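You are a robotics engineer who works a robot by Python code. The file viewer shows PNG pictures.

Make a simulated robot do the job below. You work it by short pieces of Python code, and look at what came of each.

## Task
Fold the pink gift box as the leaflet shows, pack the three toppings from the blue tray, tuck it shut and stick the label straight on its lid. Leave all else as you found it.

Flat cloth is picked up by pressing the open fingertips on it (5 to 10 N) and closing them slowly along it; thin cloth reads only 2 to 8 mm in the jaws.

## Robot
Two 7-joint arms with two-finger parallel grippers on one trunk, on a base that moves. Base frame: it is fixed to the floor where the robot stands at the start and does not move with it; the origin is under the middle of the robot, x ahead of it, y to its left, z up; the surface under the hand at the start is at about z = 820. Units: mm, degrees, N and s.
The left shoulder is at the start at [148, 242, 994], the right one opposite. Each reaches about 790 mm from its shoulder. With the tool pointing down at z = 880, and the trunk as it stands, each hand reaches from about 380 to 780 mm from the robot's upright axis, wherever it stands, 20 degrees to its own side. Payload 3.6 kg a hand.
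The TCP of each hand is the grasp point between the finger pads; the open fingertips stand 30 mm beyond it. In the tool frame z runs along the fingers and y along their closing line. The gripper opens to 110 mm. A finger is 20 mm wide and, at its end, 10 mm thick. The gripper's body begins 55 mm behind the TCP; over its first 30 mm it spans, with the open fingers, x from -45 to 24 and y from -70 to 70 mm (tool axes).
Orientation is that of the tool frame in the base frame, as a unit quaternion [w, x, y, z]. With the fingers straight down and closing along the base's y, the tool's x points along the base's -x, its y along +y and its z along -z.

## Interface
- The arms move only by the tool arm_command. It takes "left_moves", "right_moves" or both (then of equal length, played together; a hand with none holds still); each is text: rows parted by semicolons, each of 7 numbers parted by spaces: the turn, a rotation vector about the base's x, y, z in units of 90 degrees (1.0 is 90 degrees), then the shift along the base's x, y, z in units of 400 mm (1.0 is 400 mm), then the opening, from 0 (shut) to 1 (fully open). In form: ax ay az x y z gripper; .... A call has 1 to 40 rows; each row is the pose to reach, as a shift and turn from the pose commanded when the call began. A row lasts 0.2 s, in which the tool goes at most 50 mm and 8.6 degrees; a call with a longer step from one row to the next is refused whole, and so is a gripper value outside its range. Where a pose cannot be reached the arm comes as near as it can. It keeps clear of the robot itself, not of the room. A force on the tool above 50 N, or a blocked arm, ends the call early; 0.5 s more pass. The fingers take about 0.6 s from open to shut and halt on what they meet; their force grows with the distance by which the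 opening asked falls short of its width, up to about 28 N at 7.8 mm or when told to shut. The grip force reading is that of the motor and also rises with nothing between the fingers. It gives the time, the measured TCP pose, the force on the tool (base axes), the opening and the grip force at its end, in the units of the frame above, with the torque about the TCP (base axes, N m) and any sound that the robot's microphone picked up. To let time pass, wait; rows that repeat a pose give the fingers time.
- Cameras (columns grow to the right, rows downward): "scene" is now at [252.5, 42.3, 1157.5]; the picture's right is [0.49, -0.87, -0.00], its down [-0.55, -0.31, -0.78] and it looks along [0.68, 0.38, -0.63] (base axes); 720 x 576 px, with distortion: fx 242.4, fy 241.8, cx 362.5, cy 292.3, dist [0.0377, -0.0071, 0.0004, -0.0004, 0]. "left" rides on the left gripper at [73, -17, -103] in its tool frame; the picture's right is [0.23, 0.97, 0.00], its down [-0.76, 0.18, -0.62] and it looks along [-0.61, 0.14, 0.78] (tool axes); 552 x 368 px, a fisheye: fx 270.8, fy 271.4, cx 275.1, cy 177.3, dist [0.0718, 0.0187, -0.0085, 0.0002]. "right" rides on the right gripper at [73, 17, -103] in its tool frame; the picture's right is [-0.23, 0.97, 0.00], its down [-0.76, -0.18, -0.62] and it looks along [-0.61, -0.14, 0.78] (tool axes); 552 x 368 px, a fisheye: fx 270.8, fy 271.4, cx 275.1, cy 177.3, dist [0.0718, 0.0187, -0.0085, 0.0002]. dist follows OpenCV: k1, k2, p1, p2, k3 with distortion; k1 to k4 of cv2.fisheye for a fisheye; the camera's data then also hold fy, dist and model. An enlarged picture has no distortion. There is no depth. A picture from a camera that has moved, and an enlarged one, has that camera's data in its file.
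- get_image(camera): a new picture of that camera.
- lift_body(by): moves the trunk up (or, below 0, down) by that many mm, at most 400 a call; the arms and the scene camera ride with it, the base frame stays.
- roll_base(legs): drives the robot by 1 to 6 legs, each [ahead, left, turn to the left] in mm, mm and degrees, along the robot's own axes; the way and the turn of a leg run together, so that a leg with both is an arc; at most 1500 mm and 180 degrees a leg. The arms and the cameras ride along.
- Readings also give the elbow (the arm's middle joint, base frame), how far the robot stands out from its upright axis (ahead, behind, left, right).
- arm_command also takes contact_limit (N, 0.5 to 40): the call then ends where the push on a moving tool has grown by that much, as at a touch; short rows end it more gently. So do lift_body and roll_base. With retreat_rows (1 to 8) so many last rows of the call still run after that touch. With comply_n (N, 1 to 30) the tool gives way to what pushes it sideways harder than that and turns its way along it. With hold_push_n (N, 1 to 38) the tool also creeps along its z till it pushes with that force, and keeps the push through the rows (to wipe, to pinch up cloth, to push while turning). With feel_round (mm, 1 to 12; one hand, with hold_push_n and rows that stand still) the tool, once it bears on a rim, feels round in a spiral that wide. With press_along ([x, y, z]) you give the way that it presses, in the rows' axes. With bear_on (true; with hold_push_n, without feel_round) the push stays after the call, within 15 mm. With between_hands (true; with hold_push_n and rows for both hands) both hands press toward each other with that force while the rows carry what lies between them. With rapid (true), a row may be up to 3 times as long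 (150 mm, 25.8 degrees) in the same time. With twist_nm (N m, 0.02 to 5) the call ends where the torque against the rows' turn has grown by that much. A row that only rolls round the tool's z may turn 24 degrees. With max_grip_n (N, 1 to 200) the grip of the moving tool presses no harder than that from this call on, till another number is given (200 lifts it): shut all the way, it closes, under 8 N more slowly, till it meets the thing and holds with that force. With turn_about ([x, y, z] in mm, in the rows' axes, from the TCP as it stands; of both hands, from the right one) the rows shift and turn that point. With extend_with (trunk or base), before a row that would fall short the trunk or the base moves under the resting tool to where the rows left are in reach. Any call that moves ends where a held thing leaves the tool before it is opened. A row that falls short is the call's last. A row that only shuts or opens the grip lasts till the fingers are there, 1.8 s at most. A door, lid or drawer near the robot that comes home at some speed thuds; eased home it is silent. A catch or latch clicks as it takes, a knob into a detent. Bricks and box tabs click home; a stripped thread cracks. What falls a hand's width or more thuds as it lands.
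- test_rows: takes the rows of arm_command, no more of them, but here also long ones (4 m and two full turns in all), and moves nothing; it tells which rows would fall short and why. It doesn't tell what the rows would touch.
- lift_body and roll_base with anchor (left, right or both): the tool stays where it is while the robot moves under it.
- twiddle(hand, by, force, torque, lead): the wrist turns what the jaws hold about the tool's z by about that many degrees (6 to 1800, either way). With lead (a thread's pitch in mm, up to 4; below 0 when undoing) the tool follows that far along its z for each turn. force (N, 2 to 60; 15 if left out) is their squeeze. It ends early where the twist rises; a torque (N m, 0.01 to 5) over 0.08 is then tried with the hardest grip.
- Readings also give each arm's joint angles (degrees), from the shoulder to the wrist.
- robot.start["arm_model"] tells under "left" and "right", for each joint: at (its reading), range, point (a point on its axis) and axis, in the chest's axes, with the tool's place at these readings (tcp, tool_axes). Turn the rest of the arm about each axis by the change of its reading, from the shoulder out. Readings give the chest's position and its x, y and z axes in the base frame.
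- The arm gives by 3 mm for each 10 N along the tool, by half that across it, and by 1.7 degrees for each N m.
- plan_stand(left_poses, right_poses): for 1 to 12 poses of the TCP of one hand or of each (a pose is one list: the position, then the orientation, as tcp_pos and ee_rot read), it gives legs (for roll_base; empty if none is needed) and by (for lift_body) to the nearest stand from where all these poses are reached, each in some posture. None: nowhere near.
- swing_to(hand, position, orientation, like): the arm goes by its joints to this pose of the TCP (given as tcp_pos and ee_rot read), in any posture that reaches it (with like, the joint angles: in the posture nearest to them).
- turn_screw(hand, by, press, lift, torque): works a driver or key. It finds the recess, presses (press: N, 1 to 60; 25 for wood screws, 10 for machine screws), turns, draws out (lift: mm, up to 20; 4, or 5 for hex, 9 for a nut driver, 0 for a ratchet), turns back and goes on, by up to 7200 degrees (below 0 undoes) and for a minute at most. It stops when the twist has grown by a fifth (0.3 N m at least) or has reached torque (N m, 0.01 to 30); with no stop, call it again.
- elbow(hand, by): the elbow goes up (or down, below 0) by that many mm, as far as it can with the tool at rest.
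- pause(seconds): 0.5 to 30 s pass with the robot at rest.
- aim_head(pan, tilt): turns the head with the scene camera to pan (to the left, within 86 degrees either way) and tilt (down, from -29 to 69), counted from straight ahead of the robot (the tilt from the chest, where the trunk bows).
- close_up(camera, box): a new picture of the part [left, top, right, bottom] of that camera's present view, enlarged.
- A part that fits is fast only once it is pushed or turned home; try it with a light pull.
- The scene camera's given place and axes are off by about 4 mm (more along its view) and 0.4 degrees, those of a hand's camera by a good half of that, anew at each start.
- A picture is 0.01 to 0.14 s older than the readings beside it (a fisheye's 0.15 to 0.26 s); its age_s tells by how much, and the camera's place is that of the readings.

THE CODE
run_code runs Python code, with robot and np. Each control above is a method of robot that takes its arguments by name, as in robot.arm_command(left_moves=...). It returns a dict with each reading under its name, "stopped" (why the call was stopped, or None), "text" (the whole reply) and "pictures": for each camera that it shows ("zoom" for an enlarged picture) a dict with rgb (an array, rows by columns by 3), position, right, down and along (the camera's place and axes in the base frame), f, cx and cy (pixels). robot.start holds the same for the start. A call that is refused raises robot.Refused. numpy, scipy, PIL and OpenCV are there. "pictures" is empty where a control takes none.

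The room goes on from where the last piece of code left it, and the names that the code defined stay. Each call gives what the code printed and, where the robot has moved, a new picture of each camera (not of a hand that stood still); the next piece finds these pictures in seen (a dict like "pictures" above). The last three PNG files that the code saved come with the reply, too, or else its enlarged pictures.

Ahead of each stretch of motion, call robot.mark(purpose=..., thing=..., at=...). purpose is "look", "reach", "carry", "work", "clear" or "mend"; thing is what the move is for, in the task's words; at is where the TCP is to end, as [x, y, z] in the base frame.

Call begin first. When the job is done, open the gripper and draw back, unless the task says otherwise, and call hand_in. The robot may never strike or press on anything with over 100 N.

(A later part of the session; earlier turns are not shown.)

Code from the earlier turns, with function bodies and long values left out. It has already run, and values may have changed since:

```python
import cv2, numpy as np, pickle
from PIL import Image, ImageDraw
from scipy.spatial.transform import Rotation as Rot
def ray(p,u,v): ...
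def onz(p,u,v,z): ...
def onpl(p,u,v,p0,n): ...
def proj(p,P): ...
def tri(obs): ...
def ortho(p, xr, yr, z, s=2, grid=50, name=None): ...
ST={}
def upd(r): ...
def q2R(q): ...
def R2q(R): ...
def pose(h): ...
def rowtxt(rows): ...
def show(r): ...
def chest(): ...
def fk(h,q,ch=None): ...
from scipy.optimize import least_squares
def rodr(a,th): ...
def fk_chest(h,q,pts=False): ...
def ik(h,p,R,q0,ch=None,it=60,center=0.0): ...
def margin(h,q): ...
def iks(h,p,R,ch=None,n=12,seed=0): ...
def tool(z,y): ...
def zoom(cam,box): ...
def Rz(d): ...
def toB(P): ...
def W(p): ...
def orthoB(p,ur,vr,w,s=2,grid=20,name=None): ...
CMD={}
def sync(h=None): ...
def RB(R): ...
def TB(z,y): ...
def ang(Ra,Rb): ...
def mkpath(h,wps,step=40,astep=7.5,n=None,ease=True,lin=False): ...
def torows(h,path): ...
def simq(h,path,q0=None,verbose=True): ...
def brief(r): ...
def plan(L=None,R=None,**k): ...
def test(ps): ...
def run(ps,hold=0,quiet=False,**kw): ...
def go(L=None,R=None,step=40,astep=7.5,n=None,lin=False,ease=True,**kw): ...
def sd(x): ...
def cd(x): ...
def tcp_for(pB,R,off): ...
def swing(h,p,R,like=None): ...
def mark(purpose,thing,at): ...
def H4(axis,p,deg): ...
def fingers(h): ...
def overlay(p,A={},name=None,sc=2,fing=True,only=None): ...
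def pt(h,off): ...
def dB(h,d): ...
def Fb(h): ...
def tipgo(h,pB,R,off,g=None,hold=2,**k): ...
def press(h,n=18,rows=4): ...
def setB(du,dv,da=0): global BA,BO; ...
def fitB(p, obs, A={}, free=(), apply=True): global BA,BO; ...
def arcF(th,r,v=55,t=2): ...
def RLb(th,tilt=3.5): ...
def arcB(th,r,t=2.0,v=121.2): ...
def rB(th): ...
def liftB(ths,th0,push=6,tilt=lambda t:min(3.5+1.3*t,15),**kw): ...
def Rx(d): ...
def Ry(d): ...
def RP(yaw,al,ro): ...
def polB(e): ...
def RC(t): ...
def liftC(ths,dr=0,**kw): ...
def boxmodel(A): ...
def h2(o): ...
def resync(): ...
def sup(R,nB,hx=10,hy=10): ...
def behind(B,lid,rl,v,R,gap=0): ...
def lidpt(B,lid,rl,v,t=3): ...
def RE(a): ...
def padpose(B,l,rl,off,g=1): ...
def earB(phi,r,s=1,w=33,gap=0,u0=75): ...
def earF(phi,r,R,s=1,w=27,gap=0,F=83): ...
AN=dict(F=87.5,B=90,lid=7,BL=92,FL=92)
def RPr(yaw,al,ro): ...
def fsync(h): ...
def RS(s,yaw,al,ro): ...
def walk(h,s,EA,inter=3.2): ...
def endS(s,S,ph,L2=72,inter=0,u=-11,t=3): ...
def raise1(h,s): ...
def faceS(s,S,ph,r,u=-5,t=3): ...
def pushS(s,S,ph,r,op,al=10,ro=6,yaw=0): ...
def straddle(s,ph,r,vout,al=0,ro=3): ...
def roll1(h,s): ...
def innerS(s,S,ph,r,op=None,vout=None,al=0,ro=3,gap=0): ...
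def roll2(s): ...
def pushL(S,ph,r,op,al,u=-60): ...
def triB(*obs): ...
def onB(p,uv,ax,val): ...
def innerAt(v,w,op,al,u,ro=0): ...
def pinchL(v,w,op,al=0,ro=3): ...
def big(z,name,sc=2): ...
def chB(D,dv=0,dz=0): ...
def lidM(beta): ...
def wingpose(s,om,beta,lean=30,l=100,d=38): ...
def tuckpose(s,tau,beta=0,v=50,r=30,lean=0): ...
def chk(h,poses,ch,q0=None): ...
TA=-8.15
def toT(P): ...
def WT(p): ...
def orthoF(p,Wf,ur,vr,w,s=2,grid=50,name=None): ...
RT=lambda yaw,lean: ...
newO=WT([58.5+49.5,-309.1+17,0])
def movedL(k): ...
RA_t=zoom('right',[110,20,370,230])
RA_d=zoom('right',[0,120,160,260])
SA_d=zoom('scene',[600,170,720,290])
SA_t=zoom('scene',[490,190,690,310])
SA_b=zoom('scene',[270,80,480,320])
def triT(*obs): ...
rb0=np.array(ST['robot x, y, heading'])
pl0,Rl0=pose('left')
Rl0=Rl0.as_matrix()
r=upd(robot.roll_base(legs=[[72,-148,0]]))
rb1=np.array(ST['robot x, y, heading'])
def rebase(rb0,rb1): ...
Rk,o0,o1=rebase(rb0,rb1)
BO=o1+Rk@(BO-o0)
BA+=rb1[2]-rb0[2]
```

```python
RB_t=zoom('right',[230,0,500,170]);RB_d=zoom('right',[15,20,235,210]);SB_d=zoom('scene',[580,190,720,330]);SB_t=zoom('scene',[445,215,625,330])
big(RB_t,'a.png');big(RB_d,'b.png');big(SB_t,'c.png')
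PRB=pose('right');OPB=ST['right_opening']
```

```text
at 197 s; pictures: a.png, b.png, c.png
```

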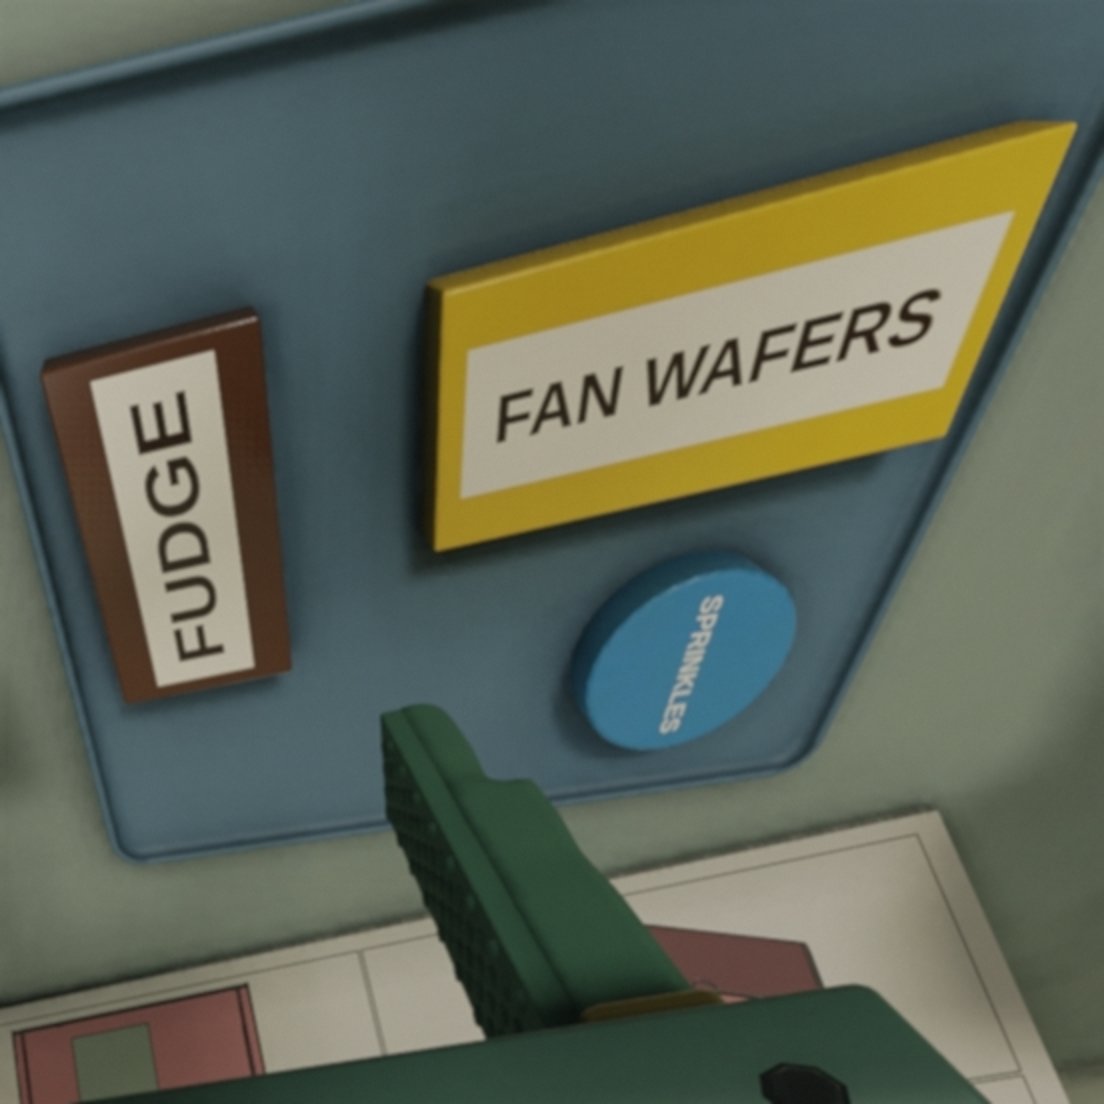

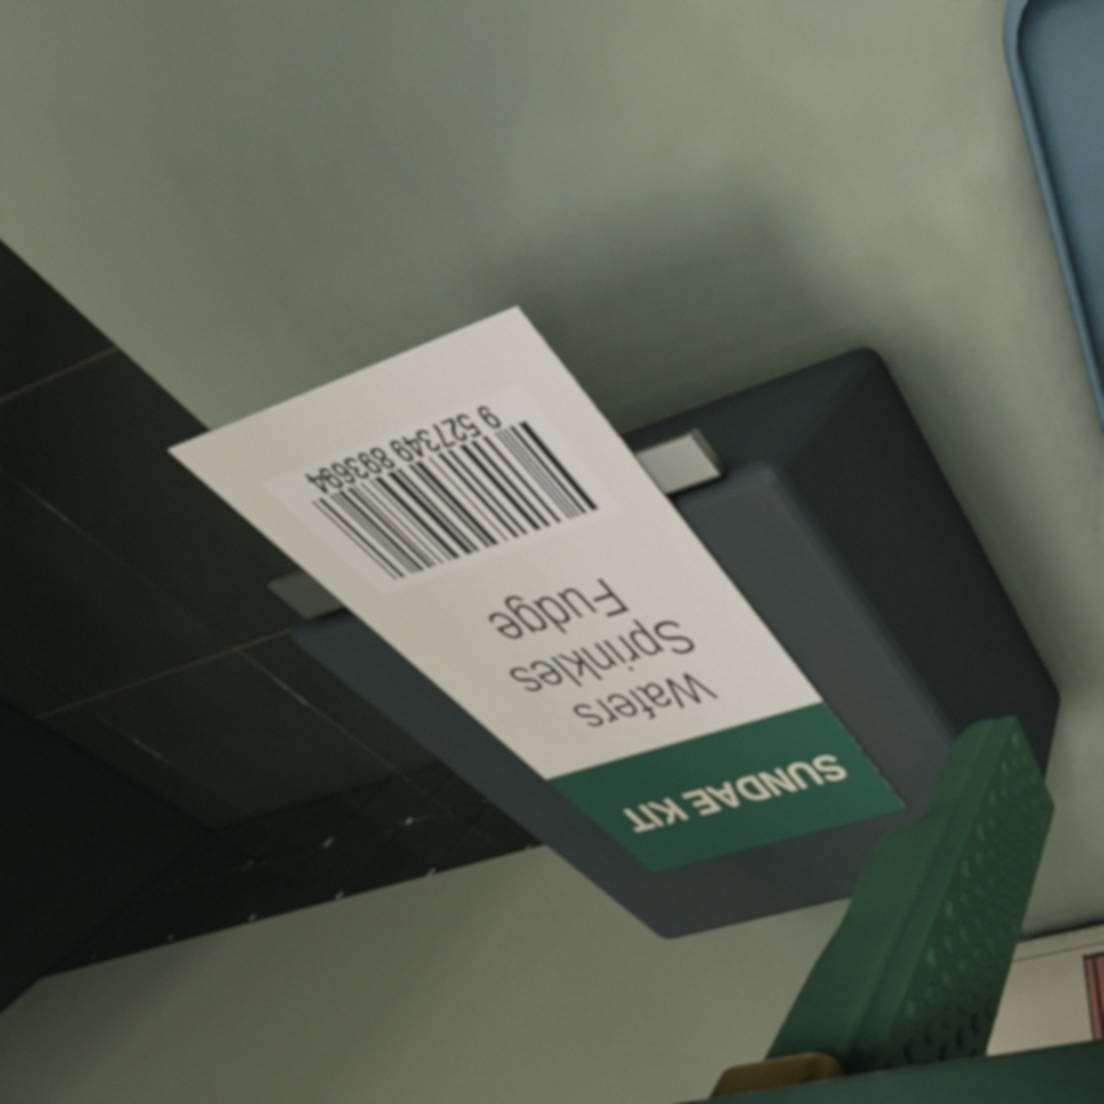

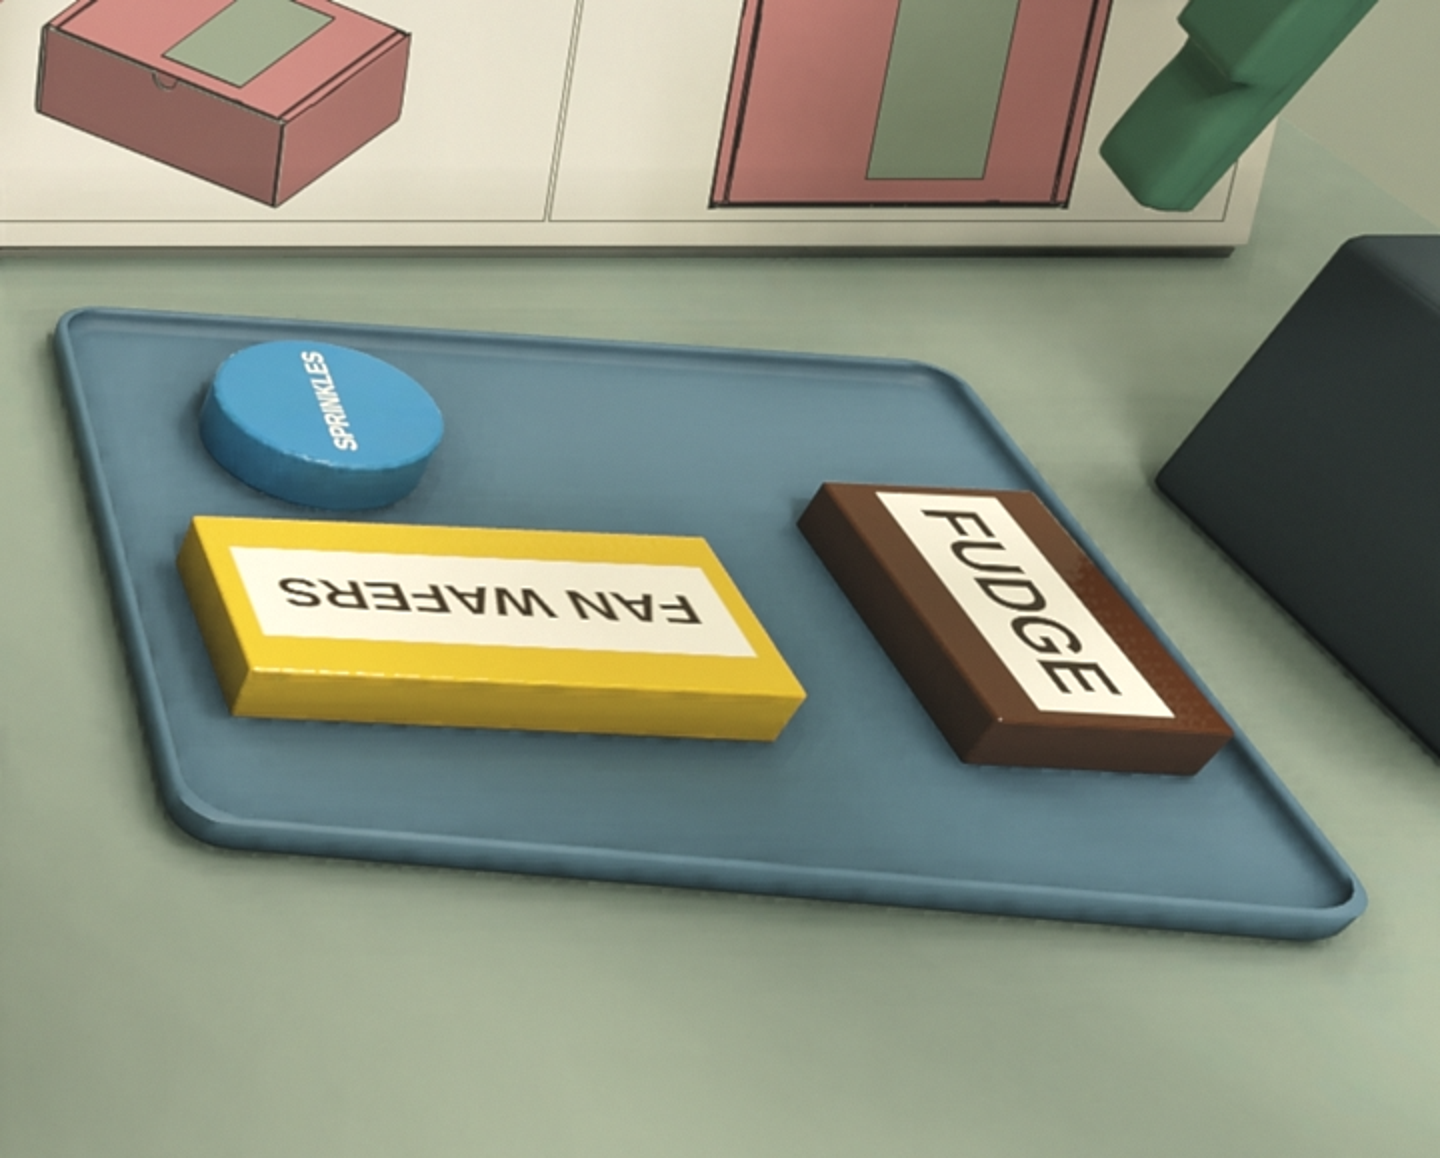

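```python
big(SB_d,'a.png');big(SA_t,'b.png');big(SA_b,'c.png')
```

```text
at 197 s; pictures: a.png, b.png, c.png
```

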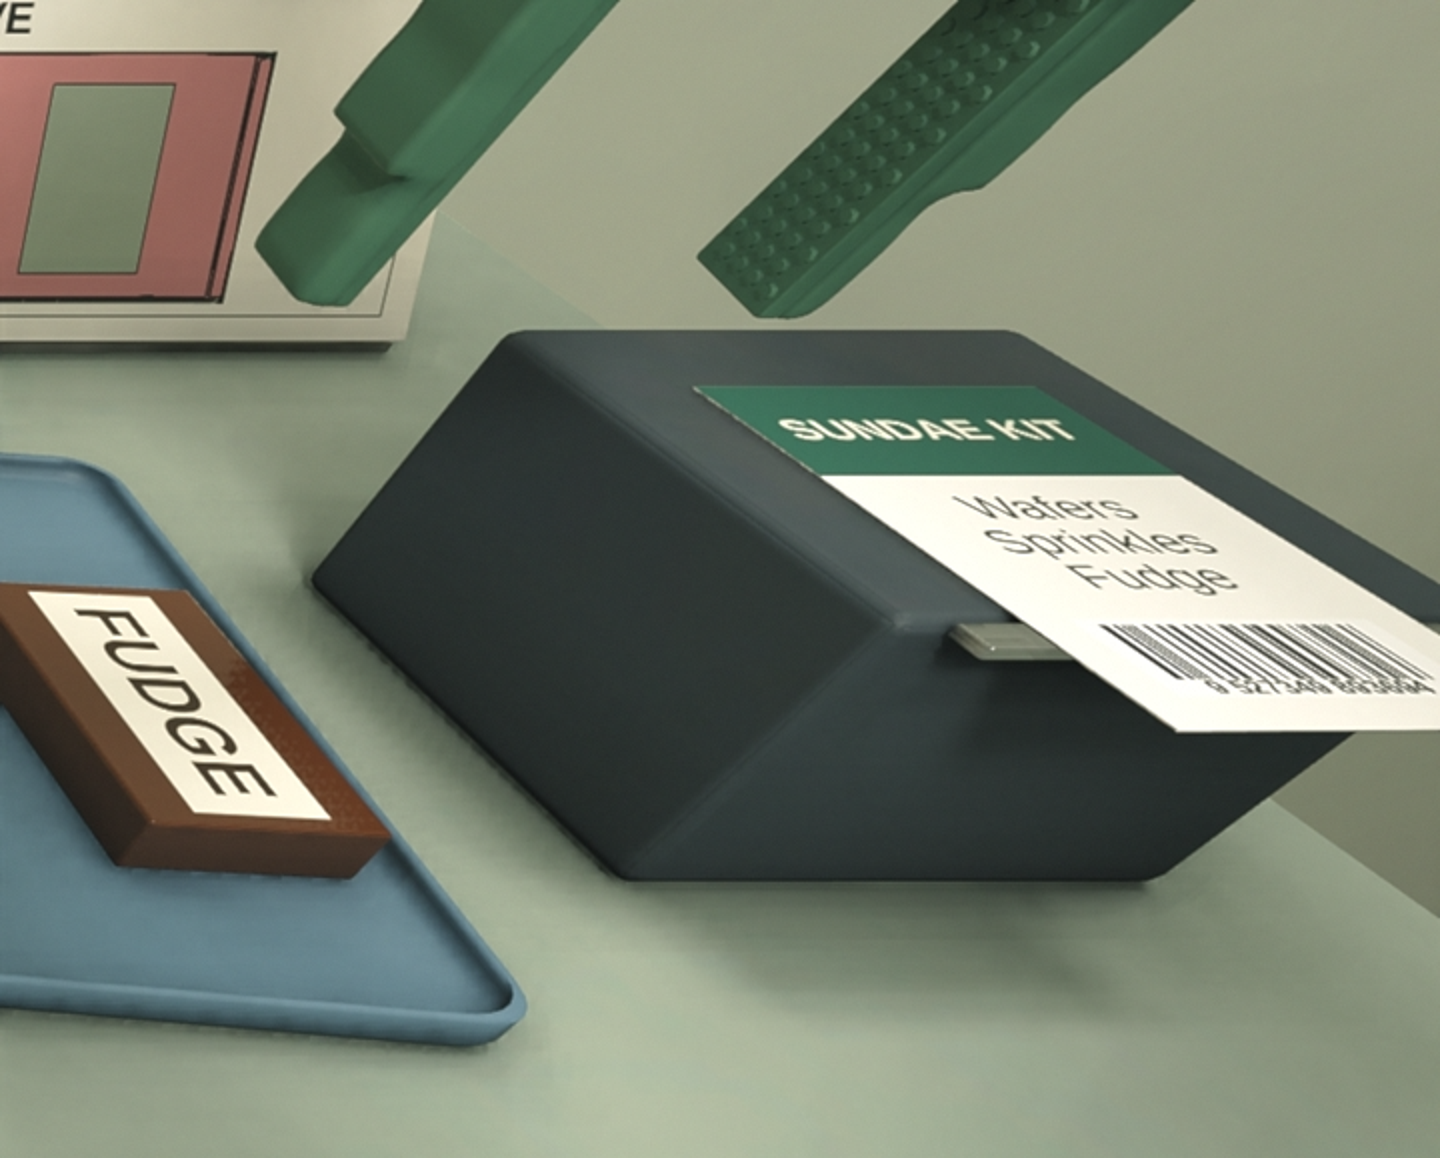

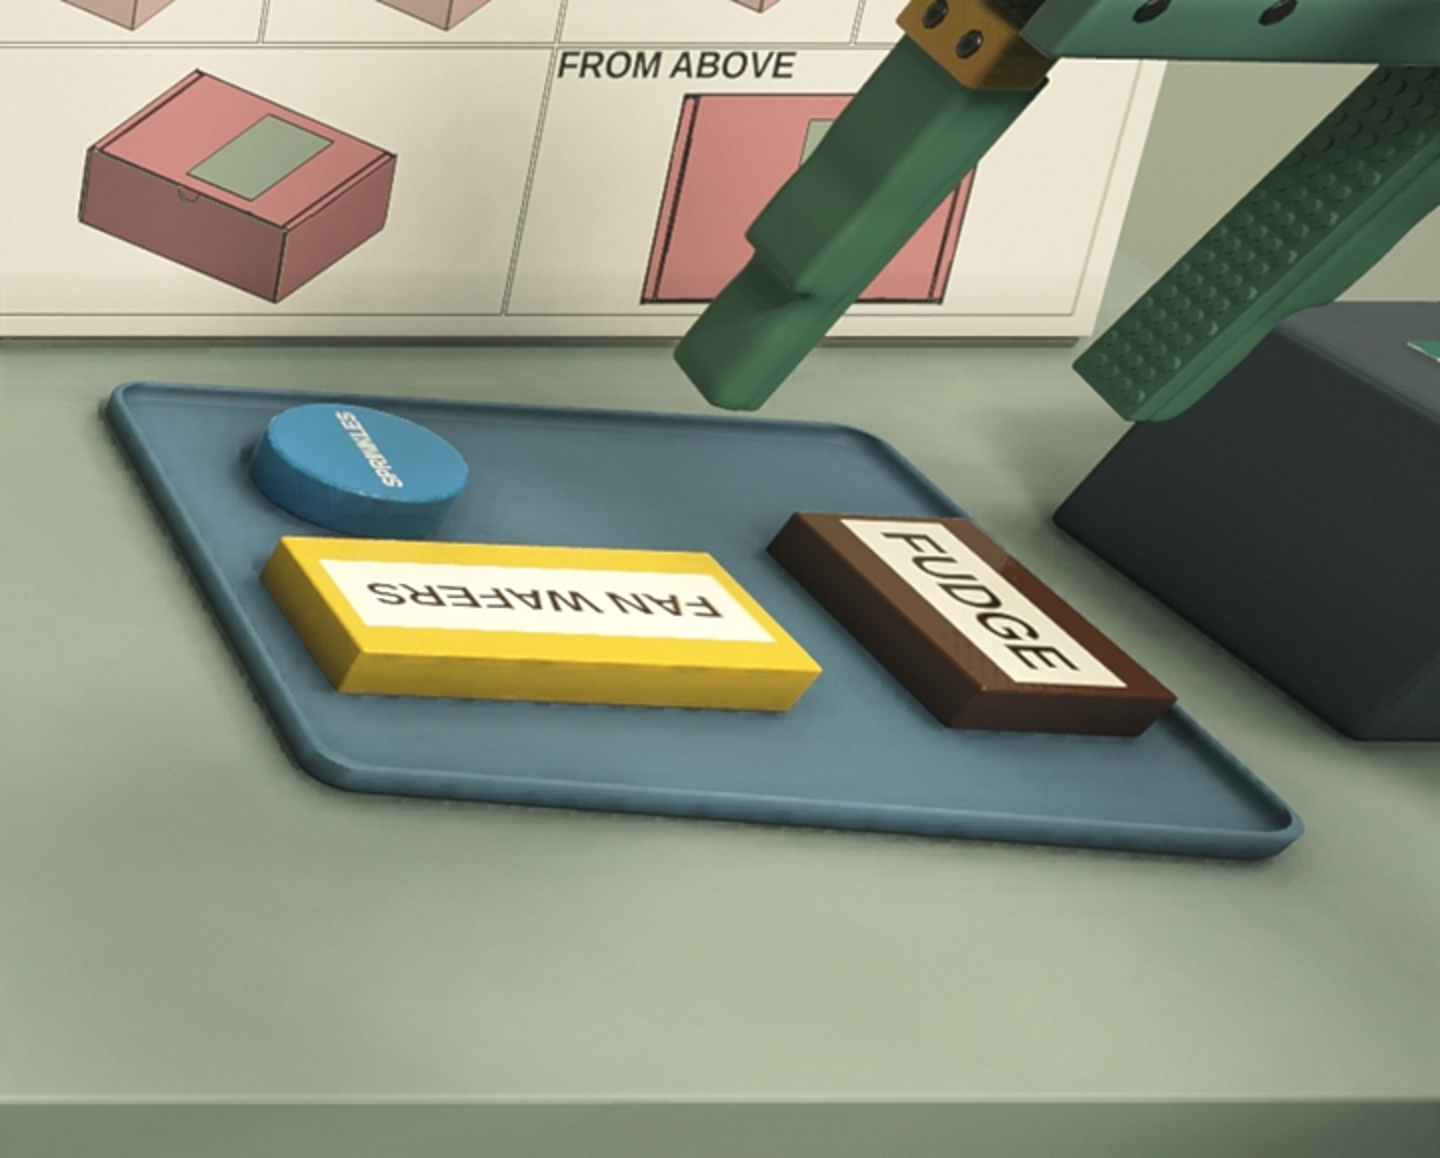

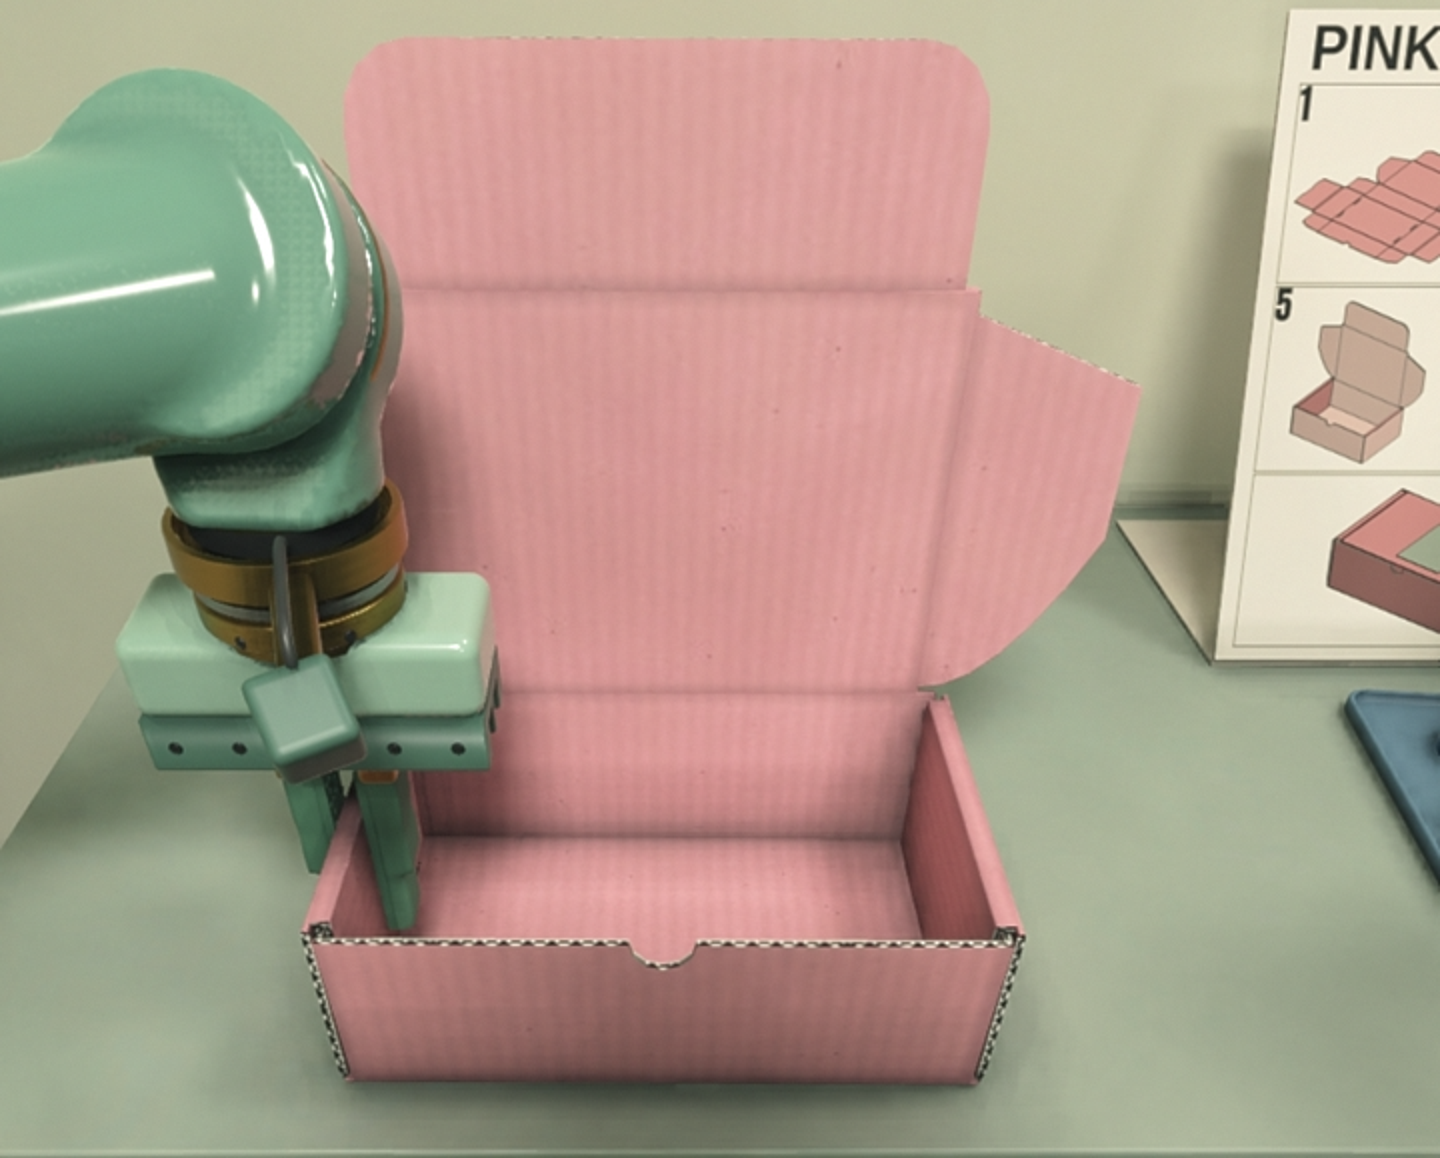

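```python
def corr(p,x):
    q=dict(p);M=np.c_[p['right'],p['down'],p['along']]
    return q,M
CAL={'scene':np.zeros(6),'right':np.zeros(6),'left':np.zeros(6)}
def camaxes(cam):
    p=robot.get_image(camera=cam)['pictures'][cam];return np.c_[p['right'],p['down'],p['along']]
MS=camaxes('scene');MR=camaxes('right')   # both keep their heading between the two stands to 0.2 deg
def fix(p,M,x):
    q=dict(p);Rk=M@Rot.from_rotvec(np.radians(x[3:])).as_matrix()@M.T
    q['position']=np.array(p['position'])+M@x[:3]
    for k in('right','down','along'): q[k]=Rk@np.array(p[k])
    return q
V=dict(RA_t=RA_t,RA_d=RA_d,RB_t=RB_t,RB_d=RB_d,SA_t=SA_t,SB_t=SB_t,SB_d=SB_d)
OB={'wFL':dict(RA_t=(973,453),RB_t=(1076,123),SA_t=(361,652),SB_t=(251,670)),
'wFR':dict(RA_t=(503,551),RB_t=(442,293),SA_t=(822,671),SB_t=(806,695)),
'wBR':dict(RA_t=(569,709),RB_t=(435,551),SA_t=(709,553),SB_t=(702,537)),
'wBL':dict(RA_t=(979,633),RB_t=(945,436),SA_t=(282,536),SB_t=(194,517)),
'wFLb':dict(RA_t=(962,428),RB_t=(1025,121),SA_t=(339,692),SB_t=(233,715)),
'wFRb':dict(RA_t=(511,523),RB_t=(428,282),SA_t=(786,711),SB_t=(775,741)),
'fFL':dict(RA_t=(355,567),RB_t=(259,317),SA_t=(982,690),SB_t=(1000,720)),
'fFR':dict(RA_t=(188,601),RB_t=(42,374),SA_t=(1177,700),SB_t=(1233,733)),
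'fBL':dict(RB_t=(291,669),SA_t=(796,513),SB_t=(824,484)),
'fBR':dict(RB_t=(127,704),SA_t=(970,518),SB_t=(1032,491)),
'fFLb':dict(RA_t=(367,541),RB_t=(252,307),SA_t=(947,727),SB_t=(963,762)),
'tin':dict(RA_t=(838,782),RB_t=(690,661),SA_t=(367,452),SB_t=(327,404)),
'lFL':dict(RA_d=(386,417),RB_d=(518,305),SB_d=(1177,731)),'lFR':dict(RA_d=(102,500),RB_d=(167,449)),
'lBL':dict(RA_d=(835,720),RB_d=(906,806),SB_d=(695,387)),'lBR':dict(RA_d=(608,770),RB_d=(657,872),SB_d=(1036,386)),
'hL':dict(RA_d=(729,652),RB_d=(821,702),SB_d=(823,476)),'hR':dict(RA_d=(485,705),RB_d=(546,779),SB_d=(1182,475)),
'dBL':dict(RA_d=(1056,551),RB_d=(1060,700),SB_d=(313,580)),
'bar':dict(RA_d=(560,476),RB_d=(696,431),SB_d=(990,650))}
FO=[('SB_d',-1,-1,(697,257)),('SB_d',1,-1,(759,316)),('RB_d',1,-1,(1014,717)),('RB_d',-1,-1,(1054,805)),('RB_t',1,1,(382,715)),('RB_t',-1,1,(387,815))]
names=list(OB);h2_=lambda uv:(np.array(uv)+0.5)/2-0.5
X0=np.array([tri([(V[k],*h2_(uv)) for k,uv in OB[n].items()])[0] for n in names])
pR,RR=PRB[0],PRB[1].as_matrix()
def res(x):
    cs,cr,f,dA_=x[:6],x[6:12],x[12:15],x[15:19];X=x[19:].reshape(-1,3);out=[]
    VV={}
    for k,p in V.items():
        q=fix(p,MS if k[0]=='S' else MR,cs if k[0]=='S' else cr)
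        if k[1]=='A':
            Rk=Rz(dA_[3]);o=np.r_[rb0[:2],0];q['position']=o+Rk@(q['position']-o)+dA_[:3]
            for a in('right','down','along'): q[a]=Rk@q[a]
        VV[k]=q
    for n,P_ in zip(names,X):
        for k,uv in OB[n].items(): out+=list((proj(VV[k],P_)[0]-h2_(uv))/1.0)
    for k,sx,sy,uv in FO: out+=list((proj(VV[k],pR+RR@[sx*(10+f[0]),sy*(OPB/2+f[1]),30+f[2]])[0]-h2_(uv))/1.5)
    out+=list(cs/[3,3,6,.4,.4,.4])+list(cr/[2,2,3,.25,.25,.25])+list(f/[1,.7,.7])+list(dA_/[2,2,.5,.1])+[(X[names.index('dBL')][2]-821.5)/1.5]
    return np.array(out)
s=least_squares(res,np.r_[np.zeros(19),X0.ravel()]);x=s.x
print('rms',np.sqrt(np.mean(s.fun**2)),'scene',x[:6].round(2),'right',x[6:12].round(2),'f',x[12:15],'A',x[15:19].round(2))
PT=dict(zip(names,x[19:].reshape(-1,3)))
for n in names: print(n,toT(PT[n]).round(1))
print(np.round(s.fun[-32:],1))
```

```text
rms 1.221339395330726 scene [ 4.6  0.6 -4.3 -0.  -0.9 -0. ] right [-2.2  0.2  5.7  0.1 -0.2 -0.1] f [-0.5  1.  -1.2] A [ 3.1 -1.7 -1.1 -0.2]
wFL [ 144.3 -653.    17. ]
wFR [ 136.3 -773.3   16. ]
wBR [ 191.3 -777.    16.3]
wBL [ 199.  -656.7   17.4]
wFLb [ 144.  -653.     3.7]
wFRb [ 136.2 -772.9    2.2]
fFL [ 129.4 -812.3   14.9]
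fFR [ 126.1 -861.9   13.7]
fBL [ 214.4 -818.9   14.3]
fBR [ 211.3 -868.5   14.2]
fFLb [ 129.6 -812.2    1.7]
tin [ 245.9 -705.7   16.5]
lFL [  95.6 -949.2   71.2]
lFR [   95.6 -1028.1    70.8]
lBL [ 212.  -949.5   70.5]
lBR [  213.6 -1027.6    69.7]
hL [ 178.  -950.7   70.5]
hR [  178.  -1027.5    70.2]
dBL [ 238.2 -927.1   -3.3]
bar [ 120.1 -936.7   69.7]
[-1.  -1.1 -1.8 -0.7 -1.3 -0.  -1.2  0.7 -0.9 -0.9 -0.3 -1.3  1.5  0.2 -0.7 -0.  -2.3 -0.  -1.1  0.1  1.9  0.5 -0.9 -0.2 -0.5  1.4 -1.8  1.5 -0.9 -2.1 -2.
 -3.2]
at 197 s; pictures: none, as the robot has not moved
```

```python
CAL['scene']=x[:6].copy();CAL['right']=x[6:12].copy()
def cal(p,cam):
    return fix(p,camaxes(cam),CAL[cam])
q=fix(RB_t,MR,CAL['right'])
orthoF(q,WT,(70,310),(-910,-620),8,s=4,grid=20,name='a.png')
q=fix(SB_t,MS,CAL['scene'])
orthoF(q,WT,(70,310),(-910,-620),8,s=4,grid=20,name='b.png')
```

```text
at 197 s; pictures: a.png, b.png
```

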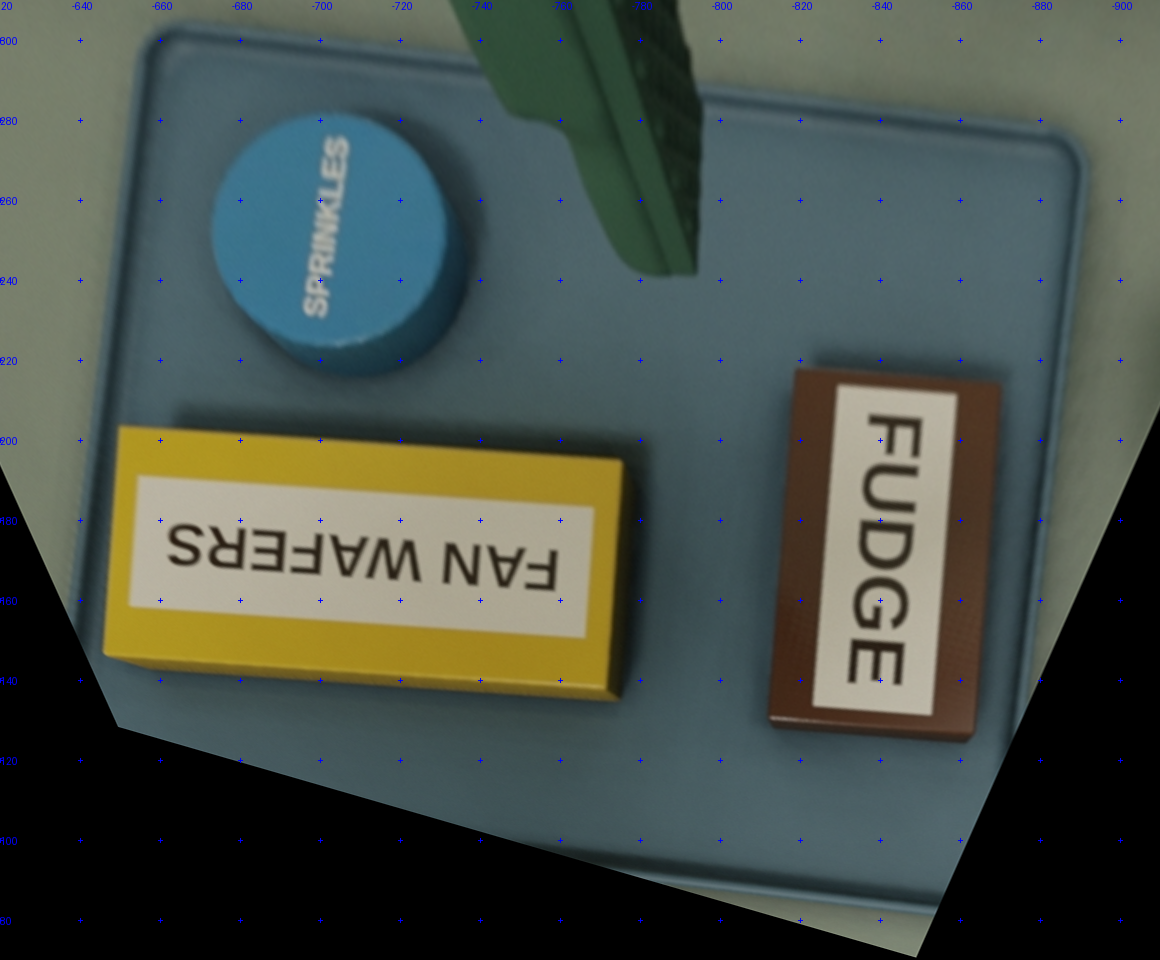

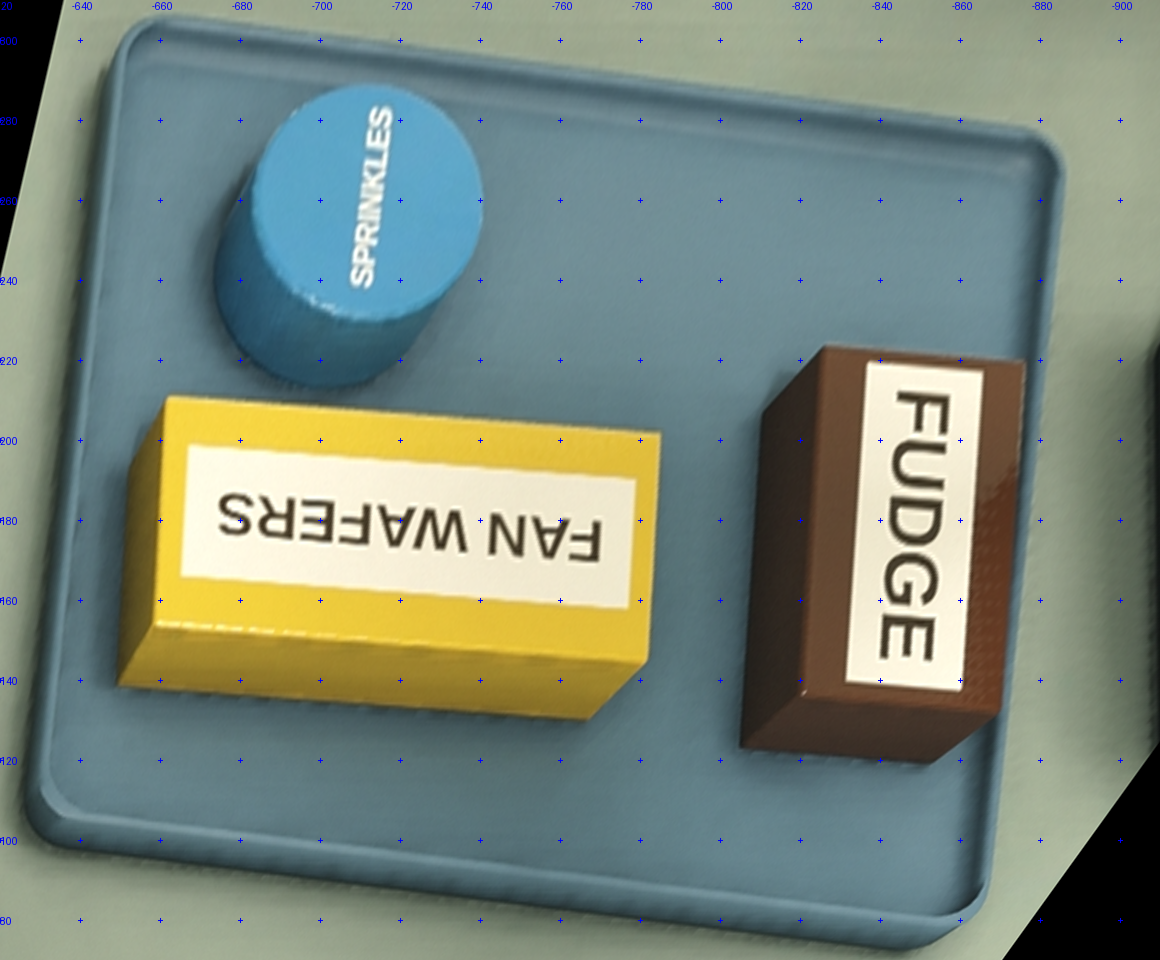

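```python
wc=np.mean([toT(PT[k]) for k in('wFL','wFR','wBR','wBL')],0);fc=np.mean([toT(PT[k]) for k in('fFL','fFR','fBR','fBL')],0);tc=toT(PT['tin']);print(wc,fc,tc)
Rw=RT(90-3.8,0)
def Bp(pR): return W(pR[0]),RB(pR[1])
pL,RL=Bp(tuckpose(1,0,lean=50,v=75))
gw=WT([wc[0],wc[1]-2,38])
pathL=[(W([-5,112,51]),RS(1,0,0,3),24/110)]
CM=CMD['left'];CMD['left']=pathL[0]
pathL+=mkpath('left',[(W([-5,112,85]),None,26/110),(W([-6,120,128]),RS(1,-6,5,3),28/110),(W([0,215,195]),RL,0.35)],n=17);CMD['left']=CM
pathR=mkpath('right',[(WT([168,-750,115]),RT(60,2),0.64),(gw+[0,0,32],Rw,0.62)],n=len(pathL))
print(len(pathL),len(pathR),[toB(p[0]).round().tolist() for p in pathL[:7]])
test({'left':pathL,'right':pathR})
```

```text
[ 167.7 -715.    16.7] [ 170.3 -840.4   14.3] [ 245.9 -705.7   16.5]
18 18 [[-5.0, 112.0, 51.0], [-5.0, 112.0, 77.0], [-5.0, 115.0, 111.0], [-6.0, 122.0, 131.0], [-7.0, 129.0, 141.0], [-7.0, 136.0, 150.0], [-8.0, 143.0, 158.0]]
left sim: err 0.0 minmargin 9 jump 9 [ 102.   41.  -44.   74.  155. -121.   -8.] elbow [-232.  429.  158.]
right sim: err 0.0 minmargin 20 jump 5 [ 120.   45.  -89.   86.  138. -122.   -3.] elbow [-241. -444.  216.]
18 rows: every row is in reach
at 197 s; pictures: scene
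```

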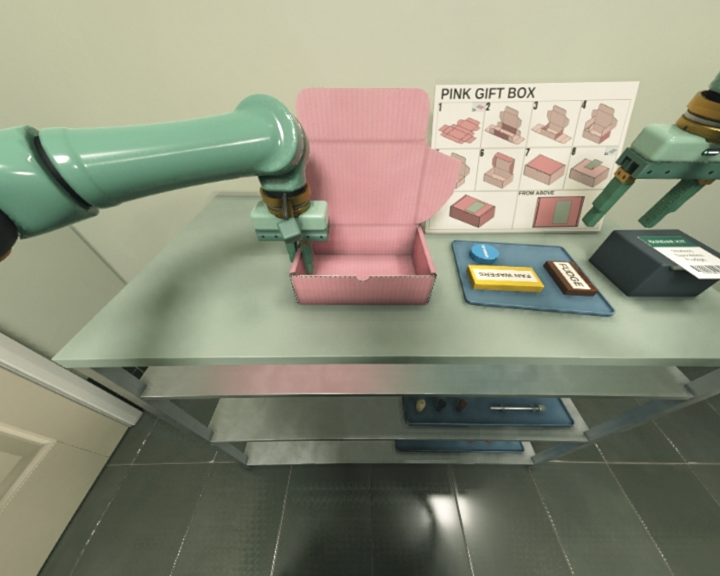

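```python
from scipy.spatial import cKDTree
def boxpts(lo,hi,st=5):
    ax=[np.linspace(a,b,max(2,int((b-a)/st)+1)) for a,b in zip(lo,hi)];G=np.stack(np.meshgrid(*ax,indexing='ij'),-1).reshape(-1,3)
    m=((G==np.array(lo))|(G==np.array(hi))).any(1);return G[m]
def handpts(h,op):
    o=op/2;s_=-1 if h=='left' else 1;out={}
    for n,s in(('f+',1),('f-',-1)):
        F=np.vstack([boxpts([-10,o,8],[10,o+10,30],3),boxpts([-10,o,-55],[10,o+17,8],4)]);F[:,1]*=s;out[n]=F
    out['palm']=np.vstack([boxpts([-45,-70,-85],[24,70,-55],6),boxpts([-45,-72,-118],[32,72,-85],8)])
    th=np.linspace(0,2*np.pi,40);out['wrist']=np.array([[50*np.cos(t),50*np.sin(t),z] for t in th for z in range(-280,-115,10)])
    out['cam']=boxpts([62,s_*17-20,-135],[105,s_*17+20,-92],6)
    return out
def panelpts(Pb,st=3):
    o=Pb[0];e1=Pb[1]-o;e1/=np.linalg.norm(e1);n=np.cross(e1,Pb[-1]-o)
    if np.linalg.norm(n)<1e-6: n=np.cross(e1,Pb[2]-o)
    n/=np.linalg.norm(n);e2=np.cross(n,e1);Q=np.c_[(Pb-o)@e1,(Pb-o)@e2].astype(np.float32)
    g=np.stack(np.meshgrid(np.arange(Q[:,0].min(),Q[:,0].max()+1,st),np.arange(Q[:,1].min(),Q[:,1].max()+1,st)),-1).reshape(-1,2)
    g=g[[cv2.pointPolygonTest(Q,(float(a),float(b)),False)>=0 for a,b in g]]
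    E=np.vstack([np.linspace(a,b,int(np.linalg.norm(b-a)/2)+2) for a,b in zip(Pb,np.roll(Pb,-1,0))])
    return np.vstack([o+g[:,:1]*e1+g[:,1:]*e2,E])
def trees(A,model=None): return {k:cKDTree(panelpts(Pb)) for k,Pb in (model or boxmodel)(A).items() if not k.startswith('slot') and k not in('FL','FR','BL','BR')}
def clear(h,path,A,skip=(),lim=15,model=None,T=None):
    T=T or trees(A,model);res={}
    for i,(p,R,g) in enumerate(path):
        for n,Pn in handpts(h,g*110).items():
            Q=toB(p+Pn@R.T)
            for k,t in T.items():
                if (n,k) in skip or k in skip: continue
                d=t.query(Q,distance_upper_bound=lim)[0].min()
                if d<lim and d<res.get((n,k),(99,0))[0]: res[(n,k)]=(round(float(d),1),i)
            zmin=Q[:,2].min()
            if zmin<lim and zmin<res.get((n,'table'),(99,0))[0]: res[(n,'table')]=(round(float(zmin),1),i)
    print(h,'clearance',res);return res
AN.update(SL=90,TL=90,IL=90,lid=0,B=88,F=87)
clear('left',pathL,AN);clear('right',pathR,AN)
```

```text
left clearance {('f+', 'SL'): (6.5, 0), ('f+', 'IL'): (13.0, 0), ('f-', 'IL'): (11.0, 0)}
right clearance {}
at 197 s; pictures: none, as the robot has not moved
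```

```python
mark('reach','fan wafers',gw)
r=run({'left':pathL,'right':pathR},max_grip_n=200)
def ovT(p,polys,name,sc=2):
    I=Image.fromarray(p['rgb']).resize((p['rgb'].shape[1]*sc,p['rgb'].shape[0]*sc),Image.BICUBIC);D=ImageDraw.Draw(I)
    for Pw,col in polys:
        Q=np.vstack([np.linspace(a,b,8) for a,b in zip(Pw,np.roll(Pw,-1,0))]);uv=(proj(p,Q)+0.5)*sc-0.5;D.line([tuple(a) for a in uv],fill=col)
    I.save(name)
RC_t=zoom('right',[90,20,450,260])
ovT(cal(RC_t,'right'),[(np.array([PT[k] for k in('wFL','wFR','wBR','wBL')]),(0,0,255))]+[(f,(255,255,0)) for f in fingers('right')],'a.png')
```

```text
t 201.3 stopped: None
  left B [  0.6 216.7 196. ] cmdB [  0. 215. 195.] rotErr 0.5 F [ 0.6 -0.4  0.2] T [13. 52. 20.] op 39.2 gf 0.0 q [104, 43, -48, 74, 157, -117, -10]
  right B [  -7.2 -274.2   69.6] cmdB [  -9.7 -274.7   70. ] rotErr 0.2 F [ 0.1  0.  -0.6] T [  8.  11. -30.] op 69.1 gf 0.0 q [115, 44, -80, 86, 138, -129, 2]
  >> left joints allow a turn about the tool's z of: [200.0, -190.0]
  >> right joints allow a turn about the tool's z of: [200.0, -200.0]
at 201 s; pictures: scene, right, left, a.png
```

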